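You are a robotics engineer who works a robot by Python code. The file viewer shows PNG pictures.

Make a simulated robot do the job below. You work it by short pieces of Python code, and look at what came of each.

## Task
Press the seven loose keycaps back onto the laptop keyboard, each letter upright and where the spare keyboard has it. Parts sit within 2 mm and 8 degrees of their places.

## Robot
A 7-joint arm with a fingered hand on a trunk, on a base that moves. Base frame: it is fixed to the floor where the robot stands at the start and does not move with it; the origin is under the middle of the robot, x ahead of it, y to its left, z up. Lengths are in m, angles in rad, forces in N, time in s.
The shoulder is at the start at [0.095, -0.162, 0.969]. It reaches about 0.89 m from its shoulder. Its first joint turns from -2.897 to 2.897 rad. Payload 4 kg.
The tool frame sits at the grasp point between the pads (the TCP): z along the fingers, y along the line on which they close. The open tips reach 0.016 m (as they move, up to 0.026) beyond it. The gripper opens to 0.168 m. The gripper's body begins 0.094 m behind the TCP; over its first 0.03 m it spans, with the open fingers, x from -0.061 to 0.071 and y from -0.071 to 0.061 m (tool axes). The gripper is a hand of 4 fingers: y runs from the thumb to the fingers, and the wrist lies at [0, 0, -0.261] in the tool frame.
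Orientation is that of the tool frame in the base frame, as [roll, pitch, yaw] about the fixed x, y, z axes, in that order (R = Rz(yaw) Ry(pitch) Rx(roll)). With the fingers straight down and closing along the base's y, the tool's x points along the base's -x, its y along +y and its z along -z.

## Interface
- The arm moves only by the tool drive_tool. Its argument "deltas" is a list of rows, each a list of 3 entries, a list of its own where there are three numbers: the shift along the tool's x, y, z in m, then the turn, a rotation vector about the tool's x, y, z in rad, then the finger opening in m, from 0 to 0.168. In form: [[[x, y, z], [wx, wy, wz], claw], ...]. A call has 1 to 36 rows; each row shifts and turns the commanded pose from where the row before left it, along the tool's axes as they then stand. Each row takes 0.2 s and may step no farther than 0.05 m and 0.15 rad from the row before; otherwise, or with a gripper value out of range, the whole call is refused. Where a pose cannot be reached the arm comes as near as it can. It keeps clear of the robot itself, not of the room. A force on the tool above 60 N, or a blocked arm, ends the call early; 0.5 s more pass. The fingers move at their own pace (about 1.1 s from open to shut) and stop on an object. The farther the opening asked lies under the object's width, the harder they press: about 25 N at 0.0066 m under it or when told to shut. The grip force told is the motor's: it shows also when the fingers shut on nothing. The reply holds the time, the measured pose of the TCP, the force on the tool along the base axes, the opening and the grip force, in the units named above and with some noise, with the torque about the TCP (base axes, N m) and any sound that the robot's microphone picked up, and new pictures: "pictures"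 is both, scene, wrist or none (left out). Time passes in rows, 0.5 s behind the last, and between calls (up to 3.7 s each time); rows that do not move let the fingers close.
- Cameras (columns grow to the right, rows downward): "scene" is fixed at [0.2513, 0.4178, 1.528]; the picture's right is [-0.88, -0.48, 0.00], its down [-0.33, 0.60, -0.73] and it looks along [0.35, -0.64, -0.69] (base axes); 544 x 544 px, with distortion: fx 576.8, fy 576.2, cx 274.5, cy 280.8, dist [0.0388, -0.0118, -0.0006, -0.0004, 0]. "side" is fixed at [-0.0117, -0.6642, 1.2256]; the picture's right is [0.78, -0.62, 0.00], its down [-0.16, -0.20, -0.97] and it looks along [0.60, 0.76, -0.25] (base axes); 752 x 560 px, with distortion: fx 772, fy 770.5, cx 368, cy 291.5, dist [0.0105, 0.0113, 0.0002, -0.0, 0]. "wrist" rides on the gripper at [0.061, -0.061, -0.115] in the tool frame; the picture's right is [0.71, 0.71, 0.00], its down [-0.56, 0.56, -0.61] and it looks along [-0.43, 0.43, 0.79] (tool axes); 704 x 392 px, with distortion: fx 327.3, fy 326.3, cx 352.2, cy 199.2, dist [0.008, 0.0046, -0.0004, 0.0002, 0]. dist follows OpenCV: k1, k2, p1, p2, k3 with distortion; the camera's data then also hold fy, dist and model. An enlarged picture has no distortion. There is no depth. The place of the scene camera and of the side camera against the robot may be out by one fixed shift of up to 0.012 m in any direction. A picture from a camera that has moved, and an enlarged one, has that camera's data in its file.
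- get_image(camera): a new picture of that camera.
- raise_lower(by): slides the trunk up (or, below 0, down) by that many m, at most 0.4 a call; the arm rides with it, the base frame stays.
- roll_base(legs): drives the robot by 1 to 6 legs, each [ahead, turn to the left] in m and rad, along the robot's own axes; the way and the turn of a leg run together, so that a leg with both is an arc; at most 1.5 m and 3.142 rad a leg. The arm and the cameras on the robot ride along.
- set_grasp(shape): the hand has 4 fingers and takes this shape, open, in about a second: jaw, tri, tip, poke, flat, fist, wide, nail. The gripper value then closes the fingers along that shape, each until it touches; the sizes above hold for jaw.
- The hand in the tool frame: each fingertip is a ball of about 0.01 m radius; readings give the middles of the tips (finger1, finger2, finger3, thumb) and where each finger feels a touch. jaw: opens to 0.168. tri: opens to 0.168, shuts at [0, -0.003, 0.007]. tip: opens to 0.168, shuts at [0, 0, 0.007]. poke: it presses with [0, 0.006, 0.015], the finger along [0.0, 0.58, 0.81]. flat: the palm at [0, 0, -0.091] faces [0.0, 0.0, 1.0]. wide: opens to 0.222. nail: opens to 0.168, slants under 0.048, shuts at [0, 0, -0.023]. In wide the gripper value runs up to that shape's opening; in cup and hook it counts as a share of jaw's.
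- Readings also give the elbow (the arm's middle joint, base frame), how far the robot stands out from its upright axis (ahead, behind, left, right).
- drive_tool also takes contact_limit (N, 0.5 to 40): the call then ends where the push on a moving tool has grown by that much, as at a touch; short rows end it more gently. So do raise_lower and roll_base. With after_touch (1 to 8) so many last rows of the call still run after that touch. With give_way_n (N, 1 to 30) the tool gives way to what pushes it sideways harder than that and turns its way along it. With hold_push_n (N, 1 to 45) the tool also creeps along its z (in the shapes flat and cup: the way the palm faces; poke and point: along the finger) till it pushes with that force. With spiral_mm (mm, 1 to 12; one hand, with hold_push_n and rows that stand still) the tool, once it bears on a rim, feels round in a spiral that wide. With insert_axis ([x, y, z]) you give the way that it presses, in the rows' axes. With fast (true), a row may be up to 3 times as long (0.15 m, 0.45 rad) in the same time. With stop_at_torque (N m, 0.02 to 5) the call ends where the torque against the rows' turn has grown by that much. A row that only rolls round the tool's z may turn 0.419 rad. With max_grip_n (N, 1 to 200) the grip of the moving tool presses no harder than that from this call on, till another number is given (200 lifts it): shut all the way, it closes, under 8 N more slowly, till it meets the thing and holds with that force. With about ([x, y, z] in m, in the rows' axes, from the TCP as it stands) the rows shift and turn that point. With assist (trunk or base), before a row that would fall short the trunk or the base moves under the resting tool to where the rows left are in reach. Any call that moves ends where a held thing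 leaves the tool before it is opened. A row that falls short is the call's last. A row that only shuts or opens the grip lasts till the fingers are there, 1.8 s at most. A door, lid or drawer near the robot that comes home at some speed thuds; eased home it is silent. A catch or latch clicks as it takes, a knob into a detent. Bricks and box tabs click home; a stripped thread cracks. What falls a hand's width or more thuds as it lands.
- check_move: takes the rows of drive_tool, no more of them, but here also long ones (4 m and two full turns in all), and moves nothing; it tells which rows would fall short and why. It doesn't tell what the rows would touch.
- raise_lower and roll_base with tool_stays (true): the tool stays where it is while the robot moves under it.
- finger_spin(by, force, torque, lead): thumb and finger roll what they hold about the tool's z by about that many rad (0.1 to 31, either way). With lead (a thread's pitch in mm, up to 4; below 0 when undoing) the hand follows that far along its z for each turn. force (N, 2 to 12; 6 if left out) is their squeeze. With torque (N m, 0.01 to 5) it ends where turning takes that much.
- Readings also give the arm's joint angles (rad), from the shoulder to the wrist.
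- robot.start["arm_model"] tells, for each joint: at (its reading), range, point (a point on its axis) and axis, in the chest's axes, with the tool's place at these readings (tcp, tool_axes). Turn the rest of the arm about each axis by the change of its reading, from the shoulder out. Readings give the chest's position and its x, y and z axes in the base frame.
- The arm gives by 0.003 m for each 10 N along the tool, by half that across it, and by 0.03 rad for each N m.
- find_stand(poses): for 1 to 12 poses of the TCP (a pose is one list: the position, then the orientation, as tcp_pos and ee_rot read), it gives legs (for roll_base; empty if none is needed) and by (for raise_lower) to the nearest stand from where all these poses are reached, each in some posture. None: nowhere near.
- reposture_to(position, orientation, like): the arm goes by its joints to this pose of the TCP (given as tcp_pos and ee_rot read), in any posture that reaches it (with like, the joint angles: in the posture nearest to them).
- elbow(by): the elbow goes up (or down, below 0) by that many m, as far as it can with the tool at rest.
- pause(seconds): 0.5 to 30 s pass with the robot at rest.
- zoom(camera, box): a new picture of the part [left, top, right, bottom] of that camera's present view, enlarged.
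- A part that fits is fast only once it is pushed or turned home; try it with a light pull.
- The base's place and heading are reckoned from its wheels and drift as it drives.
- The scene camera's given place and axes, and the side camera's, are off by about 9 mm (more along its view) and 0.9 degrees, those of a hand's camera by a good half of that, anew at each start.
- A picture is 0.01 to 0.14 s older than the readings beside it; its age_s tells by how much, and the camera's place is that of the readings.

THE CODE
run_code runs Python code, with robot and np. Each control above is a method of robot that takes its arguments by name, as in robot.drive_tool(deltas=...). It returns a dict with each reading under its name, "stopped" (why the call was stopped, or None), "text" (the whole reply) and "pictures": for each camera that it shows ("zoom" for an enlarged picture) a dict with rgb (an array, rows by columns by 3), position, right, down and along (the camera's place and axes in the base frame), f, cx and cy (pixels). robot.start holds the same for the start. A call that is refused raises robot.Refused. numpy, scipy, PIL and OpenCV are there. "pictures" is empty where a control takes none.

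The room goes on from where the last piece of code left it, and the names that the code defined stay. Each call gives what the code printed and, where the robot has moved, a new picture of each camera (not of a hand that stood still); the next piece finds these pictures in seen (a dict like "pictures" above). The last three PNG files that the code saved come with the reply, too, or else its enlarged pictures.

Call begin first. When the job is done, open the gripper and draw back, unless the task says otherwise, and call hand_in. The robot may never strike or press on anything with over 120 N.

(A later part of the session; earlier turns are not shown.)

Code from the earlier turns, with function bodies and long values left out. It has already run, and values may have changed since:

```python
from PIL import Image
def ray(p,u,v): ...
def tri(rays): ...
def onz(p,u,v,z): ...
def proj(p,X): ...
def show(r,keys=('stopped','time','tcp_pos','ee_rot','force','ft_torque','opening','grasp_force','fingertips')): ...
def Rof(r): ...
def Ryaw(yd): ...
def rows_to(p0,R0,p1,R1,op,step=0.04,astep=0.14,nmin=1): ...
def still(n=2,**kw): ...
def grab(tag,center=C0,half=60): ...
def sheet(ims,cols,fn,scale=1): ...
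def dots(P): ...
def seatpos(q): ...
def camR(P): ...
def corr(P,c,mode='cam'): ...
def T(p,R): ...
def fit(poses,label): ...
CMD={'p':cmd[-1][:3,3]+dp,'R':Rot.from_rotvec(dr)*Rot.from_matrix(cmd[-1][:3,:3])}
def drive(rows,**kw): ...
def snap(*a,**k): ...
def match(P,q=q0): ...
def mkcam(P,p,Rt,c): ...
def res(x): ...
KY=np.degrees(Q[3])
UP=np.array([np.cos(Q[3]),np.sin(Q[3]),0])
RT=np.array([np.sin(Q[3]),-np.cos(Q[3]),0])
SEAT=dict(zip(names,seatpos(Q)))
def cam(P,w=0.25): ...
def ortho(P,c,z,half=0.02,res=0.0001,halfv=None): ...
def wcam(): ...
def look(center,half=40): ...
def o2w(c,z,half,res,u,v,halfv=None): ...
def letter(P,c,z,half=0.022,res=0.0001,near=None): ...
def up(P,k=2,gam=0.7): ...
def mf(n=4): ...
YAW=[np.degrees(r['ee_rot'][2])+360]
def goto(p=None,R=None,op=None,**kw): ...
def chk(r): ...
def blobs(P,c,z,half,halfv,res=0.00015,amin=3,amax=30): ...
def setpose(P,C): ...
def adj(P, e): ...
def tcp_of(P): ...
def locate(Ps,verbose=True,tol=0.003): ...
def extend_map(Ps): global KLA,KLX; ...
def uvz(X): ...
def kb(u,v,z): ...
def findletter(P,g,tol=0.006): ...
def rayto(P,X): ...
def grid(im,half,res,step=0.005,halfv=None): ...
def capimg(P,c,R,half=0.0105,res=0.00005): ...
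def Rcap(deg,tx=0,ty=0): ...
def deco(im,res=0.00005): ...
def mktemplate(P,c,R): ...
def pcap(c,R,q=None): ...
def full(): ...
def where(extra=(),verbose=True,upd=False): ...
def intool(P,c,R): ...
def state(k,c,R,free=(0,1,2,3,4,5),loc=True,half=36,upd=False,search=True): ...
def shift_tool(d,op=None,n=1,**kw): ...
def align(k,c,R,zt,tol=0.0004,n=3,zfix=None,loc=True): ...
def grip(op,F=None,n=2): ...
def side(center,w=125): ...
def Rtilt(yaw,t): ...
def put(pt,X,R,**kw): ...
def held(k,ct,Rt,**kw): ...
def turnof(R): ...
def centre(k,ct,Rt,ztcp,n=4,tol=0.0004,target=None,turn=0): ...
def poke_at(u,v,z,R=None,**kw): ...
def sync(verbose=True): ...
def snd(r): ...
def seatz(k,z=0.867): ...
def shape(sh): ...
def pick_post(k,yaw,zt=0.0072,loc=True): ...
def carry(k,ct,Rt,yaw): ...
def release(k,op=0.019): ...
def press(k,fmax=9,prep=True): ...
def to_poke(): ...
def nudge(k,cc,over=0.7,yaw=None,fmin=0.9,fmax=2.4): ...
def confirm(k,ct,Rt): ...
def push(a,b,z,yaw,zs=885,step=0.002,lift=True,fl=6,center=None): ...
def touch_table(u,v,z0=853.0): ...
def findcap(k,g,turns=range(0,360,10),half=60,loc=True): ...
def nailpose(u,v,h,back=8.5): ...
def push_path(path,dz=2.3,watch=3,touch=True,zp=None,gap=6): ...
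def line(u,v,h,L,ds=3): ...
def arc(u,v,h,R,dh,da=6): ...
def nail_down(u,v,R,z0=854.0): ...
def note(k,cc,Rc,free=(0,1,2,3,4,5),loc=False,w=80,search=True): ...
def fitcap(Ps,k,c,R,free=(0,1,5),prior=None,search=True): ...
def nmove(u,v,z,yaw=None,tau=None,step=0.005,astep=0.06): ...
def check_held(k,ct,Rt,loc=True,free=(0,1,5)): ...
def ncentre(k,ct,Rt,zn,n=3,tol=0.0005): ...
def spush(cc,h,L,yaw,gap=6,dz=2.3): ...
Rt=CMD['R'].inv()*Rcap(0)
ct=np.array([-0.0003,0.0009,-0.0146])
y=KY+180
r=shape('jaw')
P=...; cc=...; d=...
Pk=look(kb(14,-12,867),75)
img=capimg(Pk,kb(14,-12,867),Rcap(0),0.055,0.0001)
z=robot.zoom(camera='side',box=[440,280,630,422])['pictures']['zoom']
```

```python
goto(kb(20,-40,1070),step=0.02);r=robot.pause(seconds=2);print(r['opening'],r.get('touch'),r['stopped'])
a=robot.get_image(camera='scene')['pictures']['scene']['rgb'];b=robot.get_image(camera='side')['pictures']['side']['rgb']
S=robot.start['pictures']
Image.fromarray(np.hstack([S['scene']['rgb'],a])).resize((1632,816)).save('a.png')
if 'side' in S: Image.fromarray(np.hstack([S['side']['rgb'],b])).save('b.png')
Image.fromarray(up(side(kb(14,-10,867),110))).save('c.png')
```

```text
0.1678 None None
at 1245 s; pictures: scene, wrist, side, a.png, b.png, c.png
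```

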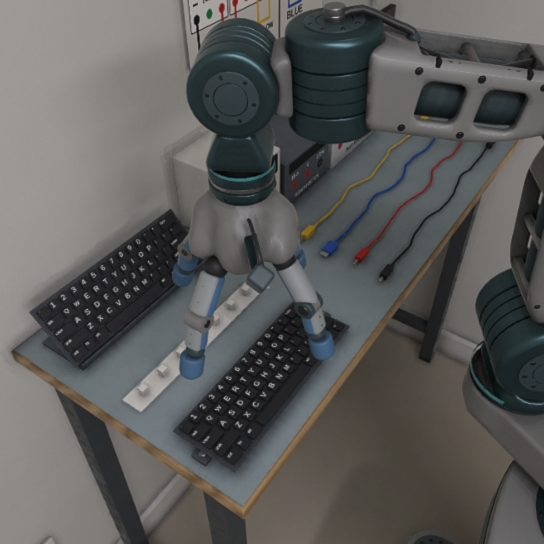

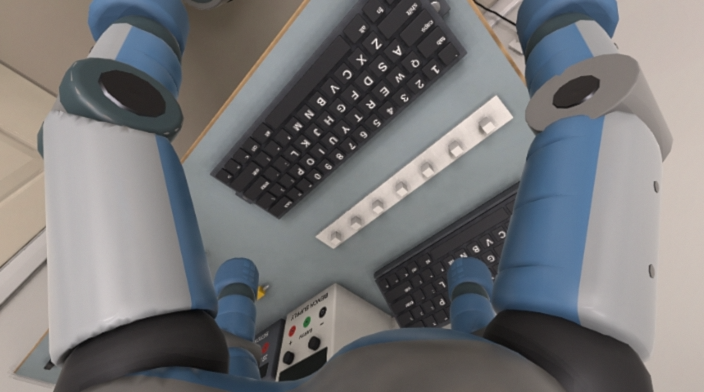

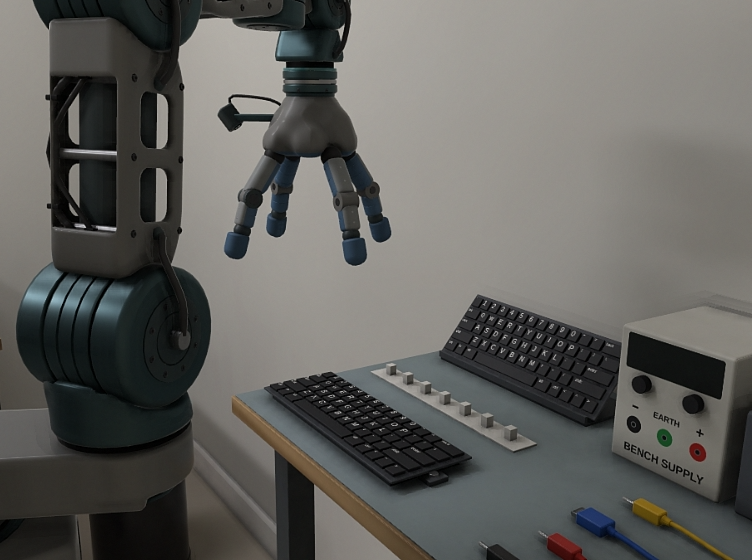

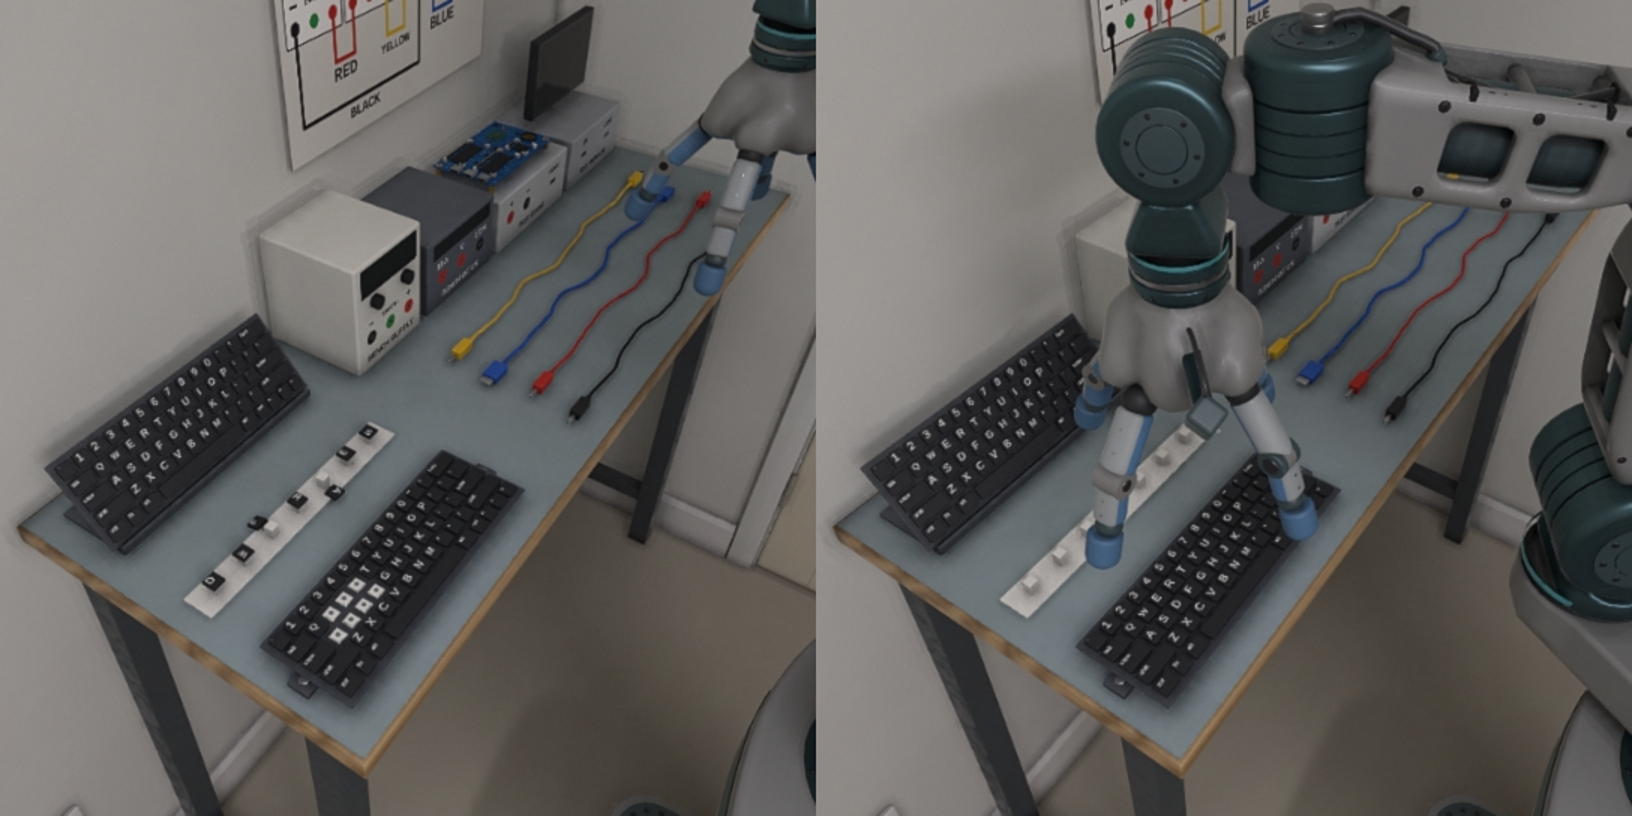

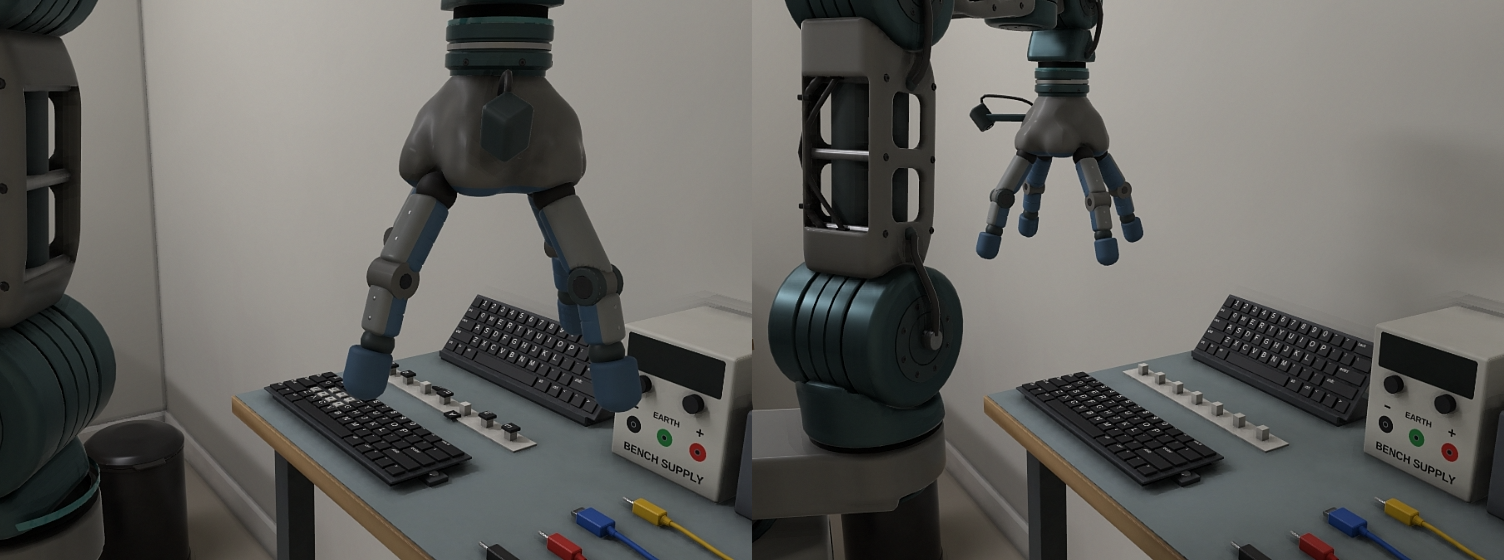

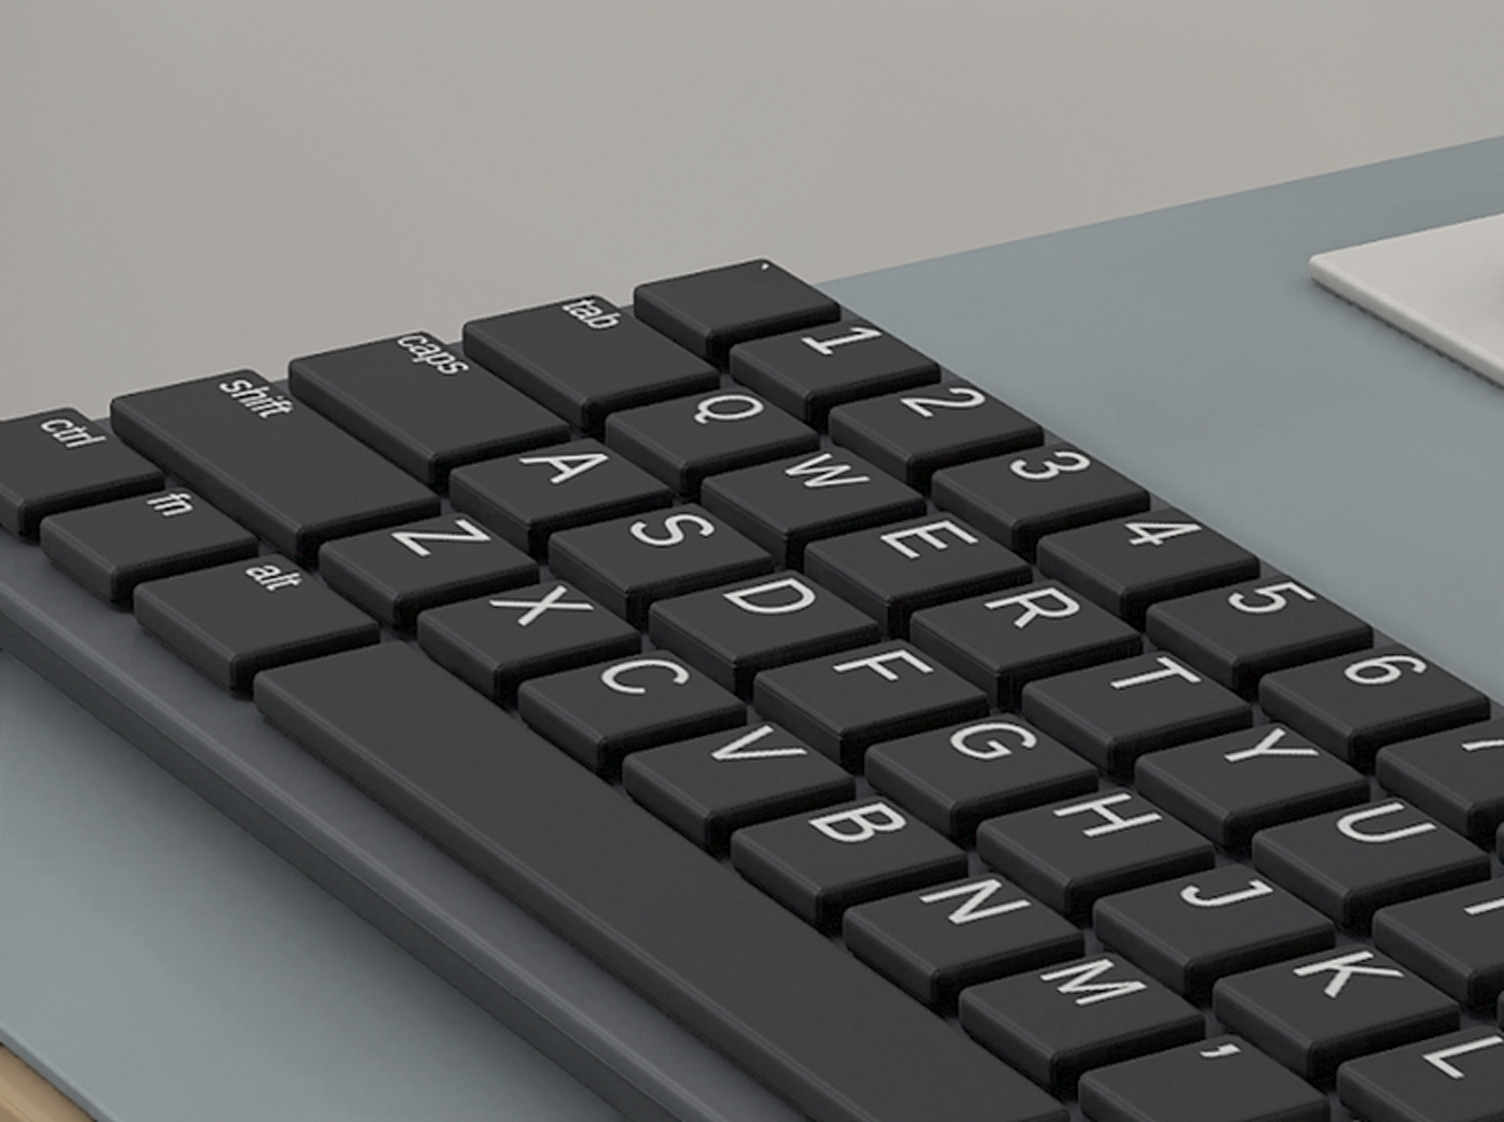

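Request:
hand_in()

```text
Handed in.
```

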